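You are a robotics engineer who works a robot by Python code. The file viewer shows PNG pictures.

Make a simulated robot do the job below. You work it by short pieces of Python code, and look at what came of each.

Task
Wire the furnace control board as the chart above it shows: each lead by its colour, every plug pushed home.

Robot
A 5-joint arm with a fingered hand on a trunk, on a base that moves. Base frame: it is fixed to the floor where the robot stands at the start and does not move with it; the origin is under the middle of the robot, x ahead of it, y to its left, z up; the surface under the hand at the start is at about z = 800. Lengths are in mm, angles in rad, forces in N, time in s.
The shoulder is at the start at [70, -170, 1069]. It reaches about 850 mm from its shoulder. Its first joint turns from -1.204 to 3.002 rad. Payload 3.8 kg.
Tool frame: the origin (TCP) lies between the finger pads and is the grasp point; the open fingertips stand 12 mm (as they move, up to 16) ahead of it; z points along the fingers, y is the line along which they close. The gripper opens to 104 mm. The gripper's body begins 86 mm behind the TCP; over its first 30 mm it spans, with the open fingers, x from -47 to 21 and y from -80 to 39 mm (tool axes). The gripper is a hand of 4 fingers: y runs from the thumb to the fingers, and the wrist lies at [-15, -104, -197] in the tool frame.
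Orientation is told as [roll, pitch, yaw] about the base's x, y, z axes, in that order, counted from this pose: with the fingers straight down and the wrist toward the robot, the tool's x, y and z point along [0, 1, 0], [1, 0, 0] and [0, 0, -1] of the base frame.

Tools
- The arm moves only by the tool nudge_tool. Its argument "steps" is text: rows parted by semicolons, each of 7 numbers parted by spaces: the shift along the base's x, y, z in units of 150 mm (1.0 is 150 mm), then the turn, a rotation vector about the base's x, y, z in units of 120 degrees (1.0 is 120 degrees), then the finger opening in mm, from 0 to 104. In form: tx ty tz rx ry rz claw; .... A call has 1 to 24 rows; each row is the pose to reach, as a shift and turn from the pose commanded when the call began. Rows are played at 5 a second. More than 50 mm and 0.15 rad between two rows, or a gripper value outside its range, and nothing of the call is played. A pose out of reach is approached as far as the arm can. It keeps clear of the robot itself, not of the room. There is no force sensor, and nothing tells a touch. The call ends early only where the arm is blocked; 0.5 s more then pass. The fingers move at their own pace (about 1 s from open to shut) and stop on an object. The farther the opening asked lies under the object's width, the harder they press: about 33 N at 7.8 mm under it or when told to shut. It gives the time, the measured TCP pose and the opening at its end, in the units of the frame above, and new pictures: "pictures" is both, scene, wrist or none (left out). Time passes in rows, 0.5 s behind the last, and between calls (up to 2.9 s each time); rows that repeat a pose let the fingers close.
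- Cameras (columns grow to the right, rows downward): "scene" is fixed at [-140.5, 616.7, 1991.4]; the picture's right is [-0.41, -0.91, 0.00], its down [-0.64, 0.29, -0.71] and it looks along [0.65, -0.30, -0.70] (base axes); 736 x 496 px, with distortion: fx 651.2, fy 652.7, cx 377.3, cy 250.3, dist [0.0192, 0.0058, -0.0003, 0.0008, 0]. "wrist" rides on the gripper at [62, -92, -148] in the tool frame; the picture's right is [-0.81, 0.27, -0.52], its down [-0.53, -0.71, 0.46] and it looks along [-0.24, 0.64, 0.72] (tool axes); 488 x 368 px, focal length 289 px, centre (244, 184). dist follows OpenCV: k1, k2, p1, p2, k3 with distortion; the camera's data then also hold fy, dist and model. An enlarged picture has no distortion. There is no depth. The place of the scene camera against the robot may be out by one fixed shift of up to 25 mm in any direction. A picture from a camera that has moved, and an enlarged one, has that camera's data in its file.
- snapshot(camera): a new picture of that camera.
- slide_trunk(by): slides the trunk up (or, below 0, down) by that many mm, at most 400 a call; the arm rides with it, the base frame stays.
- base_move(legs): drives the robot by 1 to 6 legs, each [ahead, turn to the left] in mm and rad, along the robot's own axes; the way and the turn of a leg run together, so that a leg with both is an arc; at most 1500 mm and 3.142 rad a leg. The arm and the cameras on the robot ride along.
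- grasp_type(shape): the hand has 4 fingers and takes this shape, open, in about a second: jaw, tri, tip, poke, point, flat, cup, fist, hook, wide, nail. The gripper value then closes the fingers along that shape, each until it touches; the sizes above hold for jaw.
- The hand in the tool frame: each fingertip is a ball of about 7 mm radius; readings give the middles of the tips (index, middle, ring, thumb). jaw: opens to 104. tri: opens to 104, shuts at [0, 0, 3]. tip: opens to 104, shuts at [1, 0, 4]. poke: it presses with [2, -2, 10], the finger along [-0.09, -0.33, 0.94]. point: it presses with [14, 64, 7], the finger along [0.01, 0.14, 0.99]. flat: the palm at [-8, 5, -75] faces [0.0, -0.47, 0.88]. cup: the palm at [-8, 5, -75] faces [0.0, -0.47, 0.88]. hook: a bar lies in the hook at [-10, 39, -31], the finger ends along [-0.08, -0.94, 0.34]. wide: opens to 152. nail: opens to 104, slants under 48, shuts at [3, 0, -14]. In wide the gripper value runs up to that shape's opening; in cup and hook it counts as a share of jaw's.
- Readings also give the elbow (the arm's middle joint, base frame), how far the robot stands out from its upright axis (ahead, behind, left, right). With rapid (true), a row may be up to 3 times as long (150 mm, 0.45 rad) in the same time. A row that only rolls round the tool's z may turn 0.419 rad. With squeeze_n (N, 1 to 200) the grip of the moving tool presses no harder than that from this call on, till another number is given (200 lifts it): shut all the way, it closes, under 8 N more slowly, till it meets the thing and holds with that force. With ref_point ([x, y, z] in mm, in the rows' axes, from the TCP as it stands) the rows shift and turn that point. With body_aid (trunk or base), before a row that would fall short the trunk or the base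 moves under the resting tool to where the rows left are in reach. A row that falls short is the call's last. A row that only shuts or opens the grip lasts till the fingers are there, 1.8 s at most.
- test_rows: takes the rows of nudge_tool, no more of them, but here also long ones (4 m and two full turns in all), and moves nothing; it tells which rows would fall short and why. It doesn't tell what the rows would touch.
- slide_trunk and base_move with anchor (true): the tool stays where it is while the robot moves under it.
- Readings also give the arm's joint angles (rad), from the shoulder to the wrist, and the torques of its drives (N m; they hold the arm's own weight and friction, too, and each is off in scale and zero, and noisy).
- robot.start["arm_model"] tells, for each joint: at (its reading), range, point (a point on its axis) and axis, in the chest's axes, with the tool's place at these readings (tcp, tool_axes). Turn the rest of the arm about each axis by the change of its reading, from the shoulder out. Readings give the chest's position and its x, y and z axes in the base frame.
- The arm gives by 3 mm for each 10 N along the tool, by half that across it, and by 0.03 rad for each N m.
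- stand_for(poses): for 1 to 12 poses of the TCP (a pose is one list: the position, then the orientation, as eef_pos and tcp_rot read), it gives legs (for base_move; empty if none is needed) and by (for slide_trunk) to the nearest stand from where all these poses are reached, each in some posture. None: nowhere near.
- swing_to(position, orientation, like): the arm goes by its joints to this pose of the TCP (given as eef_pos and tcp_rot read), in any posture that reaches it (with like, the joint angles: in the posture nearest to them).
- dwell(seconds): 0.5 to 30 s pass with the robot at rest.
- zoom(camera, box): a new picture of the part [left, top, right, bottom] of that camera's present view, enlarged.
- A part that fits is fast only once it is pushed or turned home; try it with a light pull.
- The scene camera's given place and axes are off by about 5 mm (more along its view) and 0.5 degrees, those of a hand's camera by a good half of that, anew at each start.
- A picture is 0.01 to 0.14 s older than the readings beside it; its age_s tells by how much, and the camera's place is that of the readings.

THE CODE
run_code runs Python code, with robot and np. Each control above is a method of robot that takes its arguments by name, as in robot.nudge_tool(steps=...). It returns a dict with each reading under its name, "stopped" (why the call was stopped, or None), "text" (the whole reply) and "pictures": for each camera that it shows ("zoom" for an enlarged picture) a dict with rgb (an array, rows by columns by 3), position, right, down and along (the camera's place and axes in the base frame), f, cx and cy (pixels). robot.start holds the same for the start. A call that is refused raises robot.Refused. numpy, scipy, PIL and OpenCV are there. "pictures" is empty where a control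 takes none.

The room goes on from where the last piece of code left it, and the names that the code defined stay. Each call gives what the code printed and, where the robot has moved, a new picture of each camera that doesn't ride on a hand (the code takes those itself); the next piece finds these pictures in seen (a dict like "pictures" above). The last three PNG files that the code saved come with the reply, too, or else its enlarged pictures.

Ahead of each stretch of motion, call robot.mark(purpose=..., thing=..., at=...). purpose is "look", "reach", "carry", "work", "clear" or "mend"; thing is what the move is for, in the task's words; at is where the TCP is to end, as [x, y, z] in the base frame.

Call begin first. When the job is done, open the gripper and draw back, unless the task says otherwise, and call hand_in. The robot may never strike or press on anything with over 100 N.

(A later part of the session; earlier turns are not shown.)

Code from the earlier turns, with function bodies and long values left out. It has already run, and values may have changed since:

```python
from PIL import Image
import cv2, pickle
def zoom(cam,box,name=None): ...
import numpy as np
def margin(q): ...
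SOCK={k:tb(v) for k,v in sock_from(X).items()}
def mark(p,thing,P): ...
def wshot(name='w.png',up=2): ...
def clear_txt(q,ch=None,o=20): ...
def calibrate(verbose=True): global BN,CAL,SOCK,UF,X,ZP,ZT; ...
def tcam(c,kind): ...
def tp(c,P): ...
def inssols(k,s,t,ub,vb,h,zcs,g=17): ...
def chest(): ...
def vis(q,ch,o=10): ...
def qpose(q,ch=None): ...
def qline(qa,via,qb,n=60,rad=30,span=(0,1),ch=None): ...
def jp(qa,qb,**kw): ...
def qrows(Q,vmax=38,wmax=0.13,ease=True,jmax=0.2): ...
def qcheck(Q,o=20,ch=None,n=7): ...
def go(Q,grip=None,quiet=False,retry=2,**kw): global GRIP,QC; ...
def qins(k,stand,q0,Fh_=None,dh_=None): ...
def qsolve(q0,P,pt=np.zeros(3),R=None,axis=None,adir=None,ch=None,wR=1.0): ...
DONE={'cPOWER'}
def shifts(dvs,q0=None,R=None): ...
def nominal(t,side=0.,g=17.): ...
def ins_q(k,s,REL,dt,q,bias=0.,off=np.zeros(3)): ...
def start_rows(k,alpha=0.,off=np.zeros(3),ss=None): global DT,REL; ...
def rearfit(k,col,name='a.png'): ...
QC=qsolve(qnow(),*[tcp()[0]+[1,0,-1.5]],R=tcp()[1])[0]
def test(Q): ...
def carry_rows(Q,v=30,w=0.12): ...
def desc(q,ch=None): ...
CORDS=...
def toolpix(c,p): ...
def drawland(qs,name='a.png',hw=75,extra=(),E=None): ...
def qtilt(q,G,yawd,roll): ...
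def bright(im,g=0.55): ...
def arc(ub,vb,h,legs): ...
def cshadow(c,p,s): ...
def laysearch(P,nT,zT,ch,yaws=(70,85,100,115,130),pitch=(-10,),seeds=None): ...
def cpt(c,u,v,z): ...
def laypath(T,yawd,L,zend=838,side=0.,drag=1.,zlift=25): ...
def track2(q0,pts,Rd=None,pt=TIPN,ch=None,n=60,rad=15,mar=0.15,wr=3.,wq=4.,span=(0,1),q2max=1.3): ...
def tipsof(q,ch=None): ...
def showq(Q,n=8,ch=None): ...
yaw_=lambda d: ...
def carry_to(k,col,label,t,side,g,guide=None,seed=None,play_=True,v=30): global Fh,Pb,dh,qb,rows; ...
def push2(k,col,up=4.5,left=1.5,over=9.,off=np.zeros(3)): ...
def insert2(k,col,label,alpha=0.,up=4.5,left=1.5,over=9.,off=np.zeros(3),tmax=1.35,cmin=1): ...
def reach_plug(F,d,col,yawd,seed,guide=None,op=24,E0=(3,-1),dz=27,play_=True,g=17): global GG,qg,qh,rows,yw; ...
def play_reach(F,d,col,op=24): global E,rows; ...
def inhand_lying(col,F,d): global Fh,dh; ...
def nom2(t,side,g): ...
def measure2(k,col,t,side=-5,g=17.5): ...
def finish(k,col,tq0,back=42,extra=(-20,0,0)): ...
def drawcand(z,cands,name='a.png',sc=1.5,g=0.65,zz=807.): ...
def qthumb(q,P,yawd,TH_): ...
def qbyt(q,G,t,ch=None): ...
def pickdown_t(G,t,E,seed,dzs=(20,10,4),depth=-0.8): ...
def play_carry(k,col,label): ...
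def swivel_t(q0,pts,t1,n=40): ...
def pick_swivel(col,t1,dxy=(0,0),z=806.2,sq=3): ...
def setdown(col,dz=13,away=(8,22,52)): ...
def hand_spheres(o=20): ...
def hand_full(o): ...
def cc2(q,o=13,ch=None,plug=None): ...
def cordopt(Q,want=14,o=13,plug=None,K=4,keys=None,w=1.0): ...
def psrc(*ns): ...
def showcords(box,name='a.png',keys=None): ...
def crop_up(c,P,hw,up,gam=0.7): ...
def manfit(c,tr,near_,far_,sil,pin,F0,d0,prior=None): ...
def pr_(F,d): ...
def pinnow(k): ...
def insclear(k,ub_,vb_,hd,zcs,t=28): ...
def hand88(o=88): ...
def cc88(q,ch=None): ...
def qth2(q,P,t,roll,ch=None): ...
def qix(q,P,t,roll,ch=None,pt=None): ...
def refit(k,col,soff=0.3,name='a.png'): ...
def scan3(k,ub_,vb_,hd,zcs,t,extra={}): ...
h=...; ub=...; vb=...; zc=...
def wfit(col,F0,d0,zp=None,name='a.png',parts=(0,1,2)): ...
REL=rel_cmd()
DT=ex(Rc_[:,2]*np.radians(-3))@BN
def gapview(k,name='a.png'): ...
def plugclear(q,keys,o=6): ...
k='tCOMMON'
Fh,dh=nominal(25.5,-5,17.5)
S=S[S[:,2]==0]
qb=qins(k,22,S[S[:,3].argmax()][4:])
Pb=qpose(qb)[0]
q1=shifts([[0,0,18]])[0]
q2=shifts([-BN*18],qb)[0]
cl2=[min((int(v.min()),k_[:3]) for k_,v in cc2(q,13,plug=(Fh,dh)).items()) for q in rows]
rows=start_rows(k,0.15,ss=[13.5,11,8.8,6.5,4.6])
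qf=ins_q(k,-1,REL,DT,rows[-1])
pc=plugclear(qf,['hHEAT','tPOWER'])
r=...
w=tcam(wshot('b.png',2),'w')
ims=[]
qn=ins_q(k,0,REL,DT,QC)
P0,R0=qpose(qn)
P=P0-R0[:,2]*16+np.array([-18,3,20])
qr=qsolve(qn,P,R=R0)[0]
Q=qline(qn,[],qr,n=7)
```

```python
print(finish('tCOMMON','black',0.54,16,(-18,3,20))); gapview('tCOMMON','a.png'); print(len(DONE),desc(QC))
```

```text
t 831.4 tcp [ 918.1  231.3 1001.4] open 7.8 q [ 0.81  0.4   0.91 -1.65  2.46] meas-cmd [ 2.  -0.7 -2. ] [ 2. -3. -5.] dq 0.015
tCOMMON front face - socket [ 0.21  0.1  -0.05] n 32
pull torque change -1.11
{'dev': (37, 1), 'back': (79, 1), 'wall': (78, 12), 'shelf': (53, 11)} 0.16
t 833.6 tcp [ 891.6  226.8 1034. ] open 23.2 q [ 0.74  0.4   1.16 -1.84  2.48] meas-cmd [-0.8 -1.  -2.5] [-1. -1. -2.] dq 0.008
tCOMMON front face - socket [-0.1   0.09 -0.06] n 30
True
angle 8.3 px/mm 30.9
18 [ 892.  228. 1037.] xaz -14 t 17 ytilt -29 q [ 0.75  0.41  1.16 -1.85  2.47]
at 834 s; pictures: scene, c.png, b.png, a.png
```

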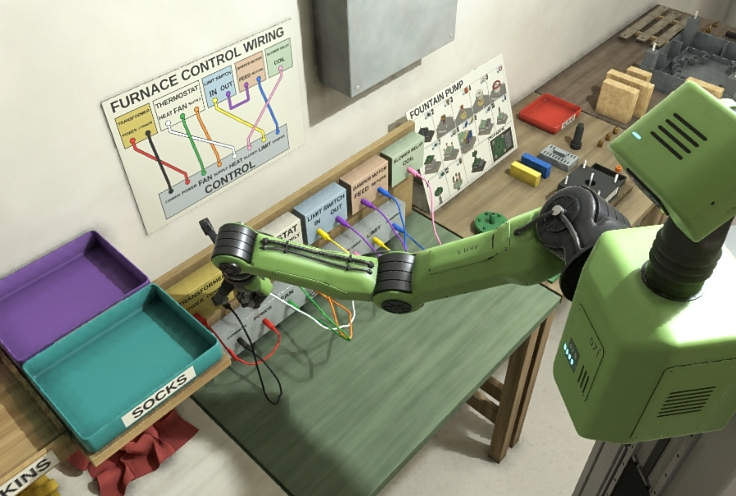

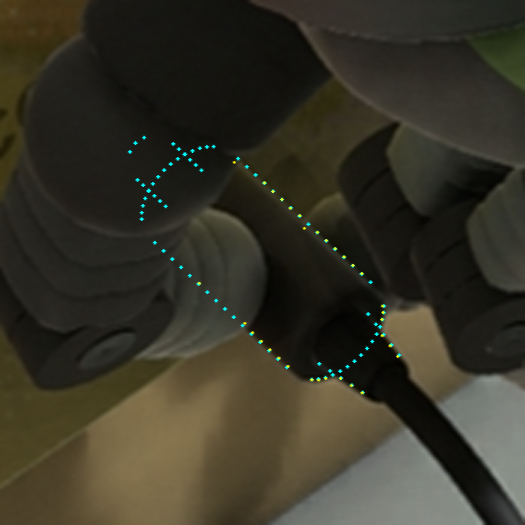

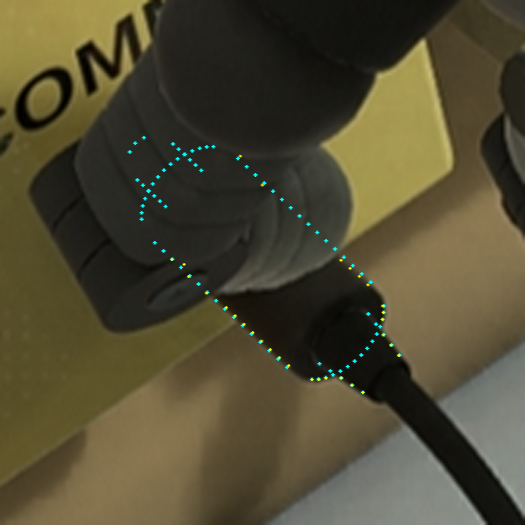

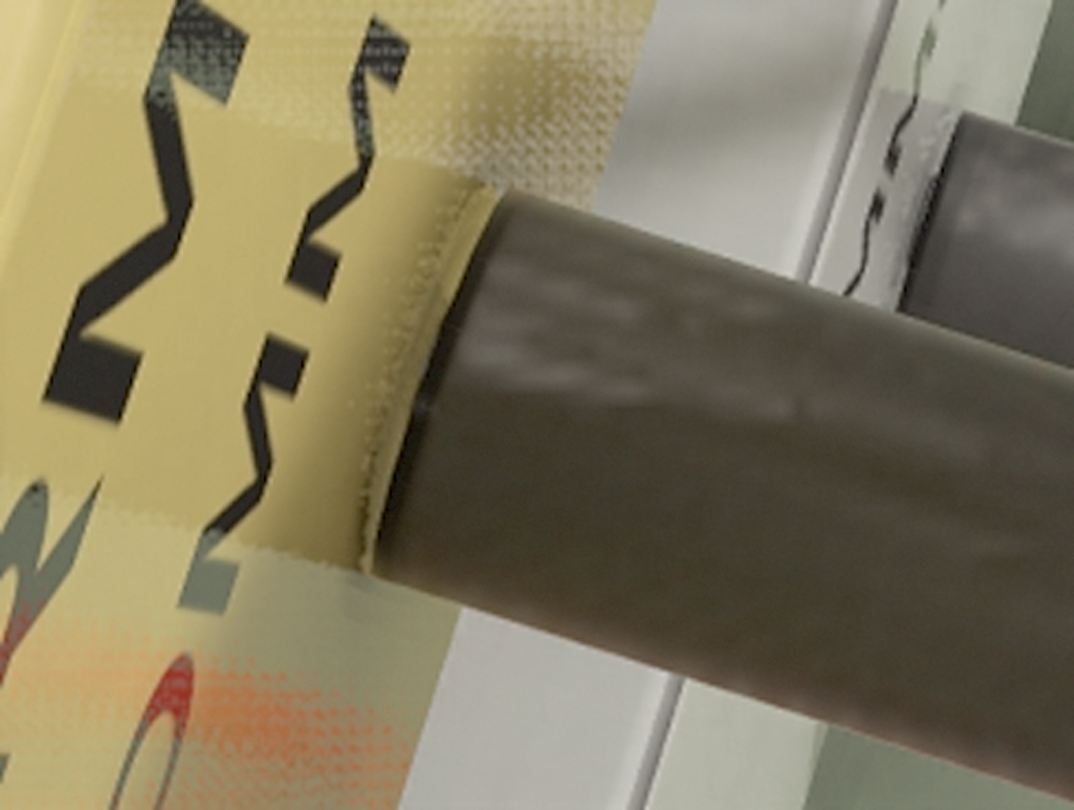

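```python
P0=tipsof(QC); Q=track2(QC,[P0,[800,205,1045],[690,165,1025],[600,130,985]],Rd=qpose(qbyt(np.array([-0.4,0.5,2.2,-1.2,1.5]),np.array([600,130,985.]),25)[0])[1],wr=2.,n=60); showq(Q); qcheck(Q,o=24)
rows=qrows(Q,36,0.13); r=test(rows[:24]); cl2=[min(list(cc88(q)[0].values())+[60]) for q in rows]; print(len(rows),r,cl2)
if not r[0] and len(rows)<=24 and min(cl2[3:])>15:
    mark('clear','furnace control board',qpose(rows[-1])[0]); go(rows,[24]*3+[104]*(len(rows)-3))
    zoom('scene',[165,140,465,410],'a.png'); zoom('scene',[95,15,315,235],'b.png')
```

```text
[ 889.  221. 1049.] xaz -14 t 17 ytilt -29 q [ 0.75  0.41  1.16 -1.85  2.47]
   [ 848.  214. 1047.] xaz -5 t 24 ytilt -30 q [ 0.52  0.41  1.54 -1.86  2.42]
   [ 806.  206. 1045.] xaz 8 t 27 ytilt -27 q [ 0.36  0.42  1.78 -1.86  2.28]
   [ 761.  191. 1038.] xaz 26 t 28 ytilt -21 q [ 0.21  0.43  1.97 -1.86  2.06]
   [ 721.  176. 1031.] xaz 45 t 27 ytilt -15 q [ 0.07  0.44  2.12 -1.81  1.85]
   [ 678.  160. 1020.] xaz 65 t 26 ytilt -8 q [-0.12  0.46  2.27 -1.66  1.63]
   [ 641.  146. 1003.] xaz 81 t 24 ytilt -4 q [-0.28  0.48  2.34 -1.49  1.46]
   [600. 130. 985.] xaz 100 t 27 ytilt 1 q [-0.55  0.58  2.37 -1.08  1.41]
margins [0.6  0.58 0.14 0.15 0.53] clear {'dev': (37, 1), 'back': (79, 1), 'wall': (78, 12), 'shelf': (53, 11)} path [(892, 227, 1036), (845, 219, 1034), (792, 208, 1030), (742, 189, 1021), (692, 170, 1011), (645, 151, 991), (600, 134, 971)]
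17 ([], 'every row is in reach') [16, 23, 35, 47, 57, 60, 60, 60, 60, 60, 60, 60, 60, 60, 60, 60, 60]
t 837.4 tcp [598.6 133.9 968.5] open 101.9 q [-0.56  0.58  2.36 -1.06  1.4 ] meas-cmd [-1.4 -0.7 -2.7] [2. 1. 6.] dq 0.016
at 837 s; pictures: scene, a.png, b.png
```

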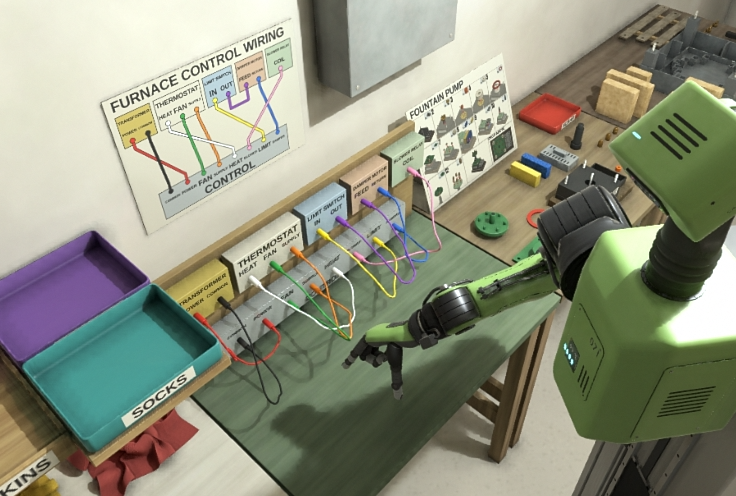

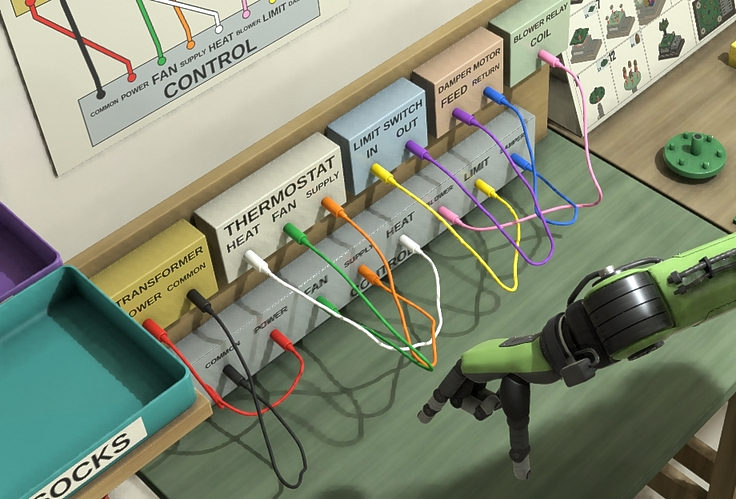

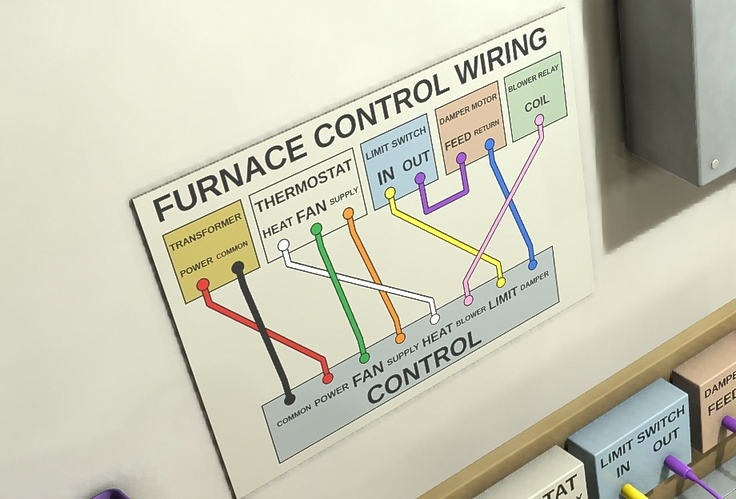

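```python
WIR={'red':('tPOWER','cPOWER'),'black':('tCOMMON','cCOMMON'),'white':('hHEAT','cHEAT'),'green':('hFAN','cFAN'),'orange':('hSUPPLY','cSUPPLY'),'yellow':('IN','cLIMIT'),'purple':('OUT','FEED'),'blue':('RETURN','cDAMPER'),'pink':('COIL','cBLOWER')}
ims=[]
for c_,ks in WIR.items():
    for kk in ks:
        g,im=rearfit(kk,c_,None); im=np.ascontiguousarray(cv2.resize(im,(240,240))); cv2.putText(im,f'{kk} {g:.1f}',(4,18),0,0.55,(255,255,0),2); ims.append(im)
Image.fromarray(np.vstack([np.hstack(ims[i:i+6]) for i in range(0,18,6)])).save('a.png')
now=robot.snapshot(camera='scene')['pictures']['scene']['rgb']; Image.fromarray(np.hstack([robot.start['pictures']['scene']['rgb'],now])).save('b.png')
```

```text
tPOWER front face - socket [ 0.72  0.09 -0.03] n 26
cPOWER front face - socket [ 0.56  0.14 -0.09] n 44
tCOMMON front face - socket [-0.05  0.21 -0.14] n 44
cCOMMON front face - socket [ 0.13  0.15 -0.1 ] n 43
hHEAT front face - socket [-0.66  0.17 -0.05] n 43
cHEAT front face - socket [ 0.27  0.11 -0.05] n 41
hFAN front face - socket [ 0.51  0.09 -0.09] n 44
cFAN front face - socket [ 0.66  0.13 -0.08] n 37
hSUPPLY front face - socket [ 1.11  0.13 -0.1 ] n 43
cSUPPLY front face - socket [ 0.51  0.14 -0.09] n 44
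IN front face - socket [ 0.59  0.14 -0.1 ] n 44
cLIMIT front face - socket [ 0.83  0.09 -0.09] n 43
OUT front face - socket [-0.52  0.19 -0.16] n 44
FEED front face - socket [-0.08 -0.17  0.12] n 44
RETURN front face - socket [ 0.45  0.09 -0.09] n 44
cDAMPER front face - socket [ 0.42  0.19 -0.18] n 39
COIL front face - socket [-0.68  0.09 -0.08] n 35
cBLOWER front face - socket [-0.14 -0.17  0.14] n 41
at 837 s; pictures: a.png, b.png
```

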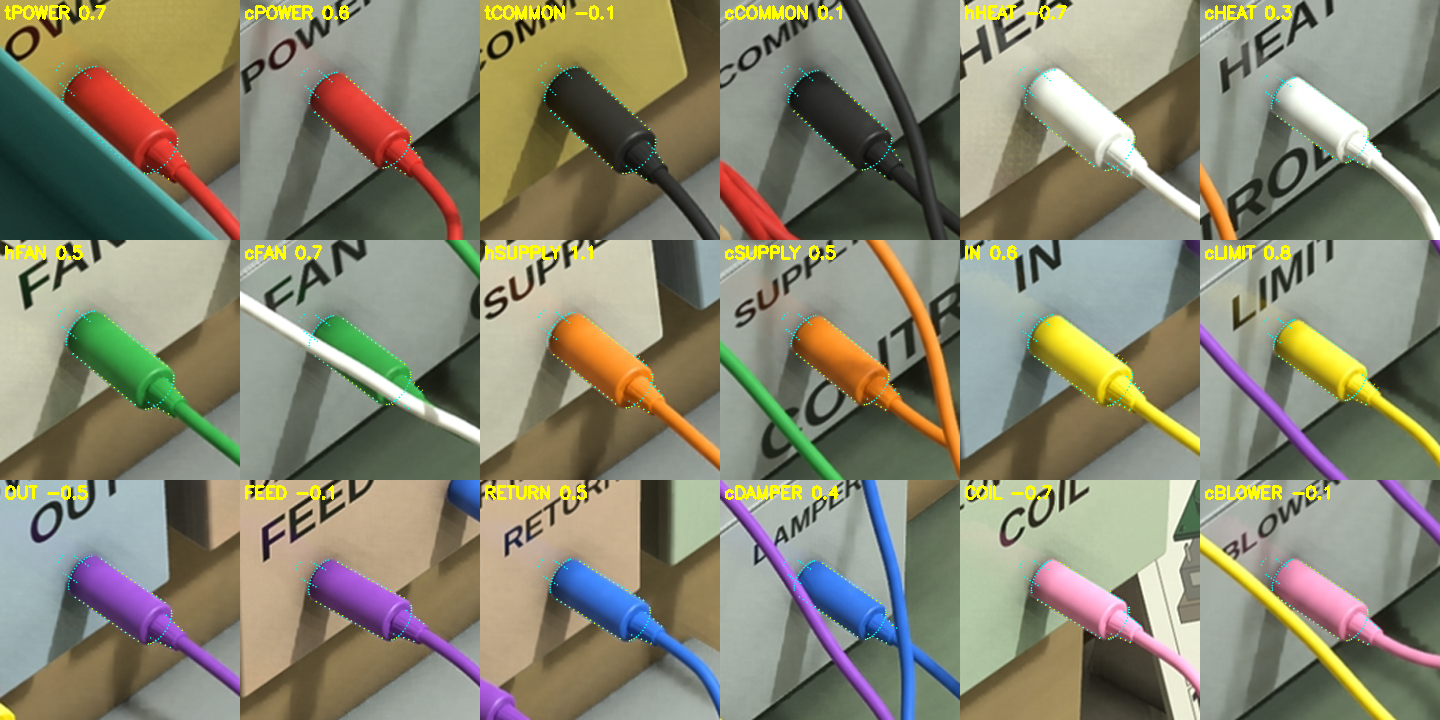

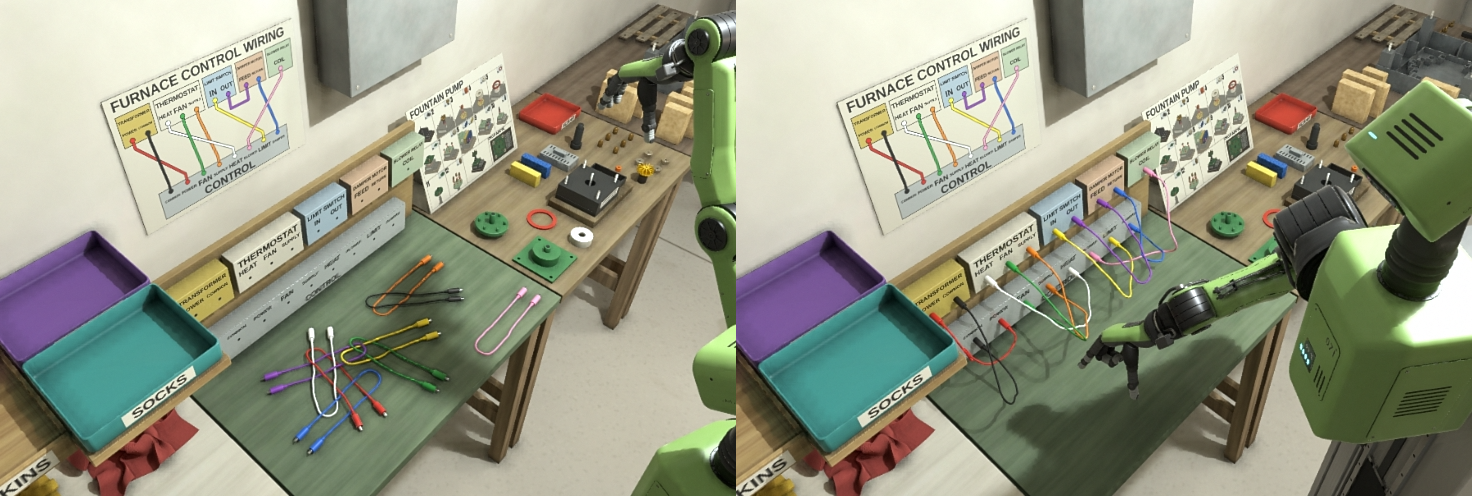

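Request:
hand_in()

```text
Handed in.
```

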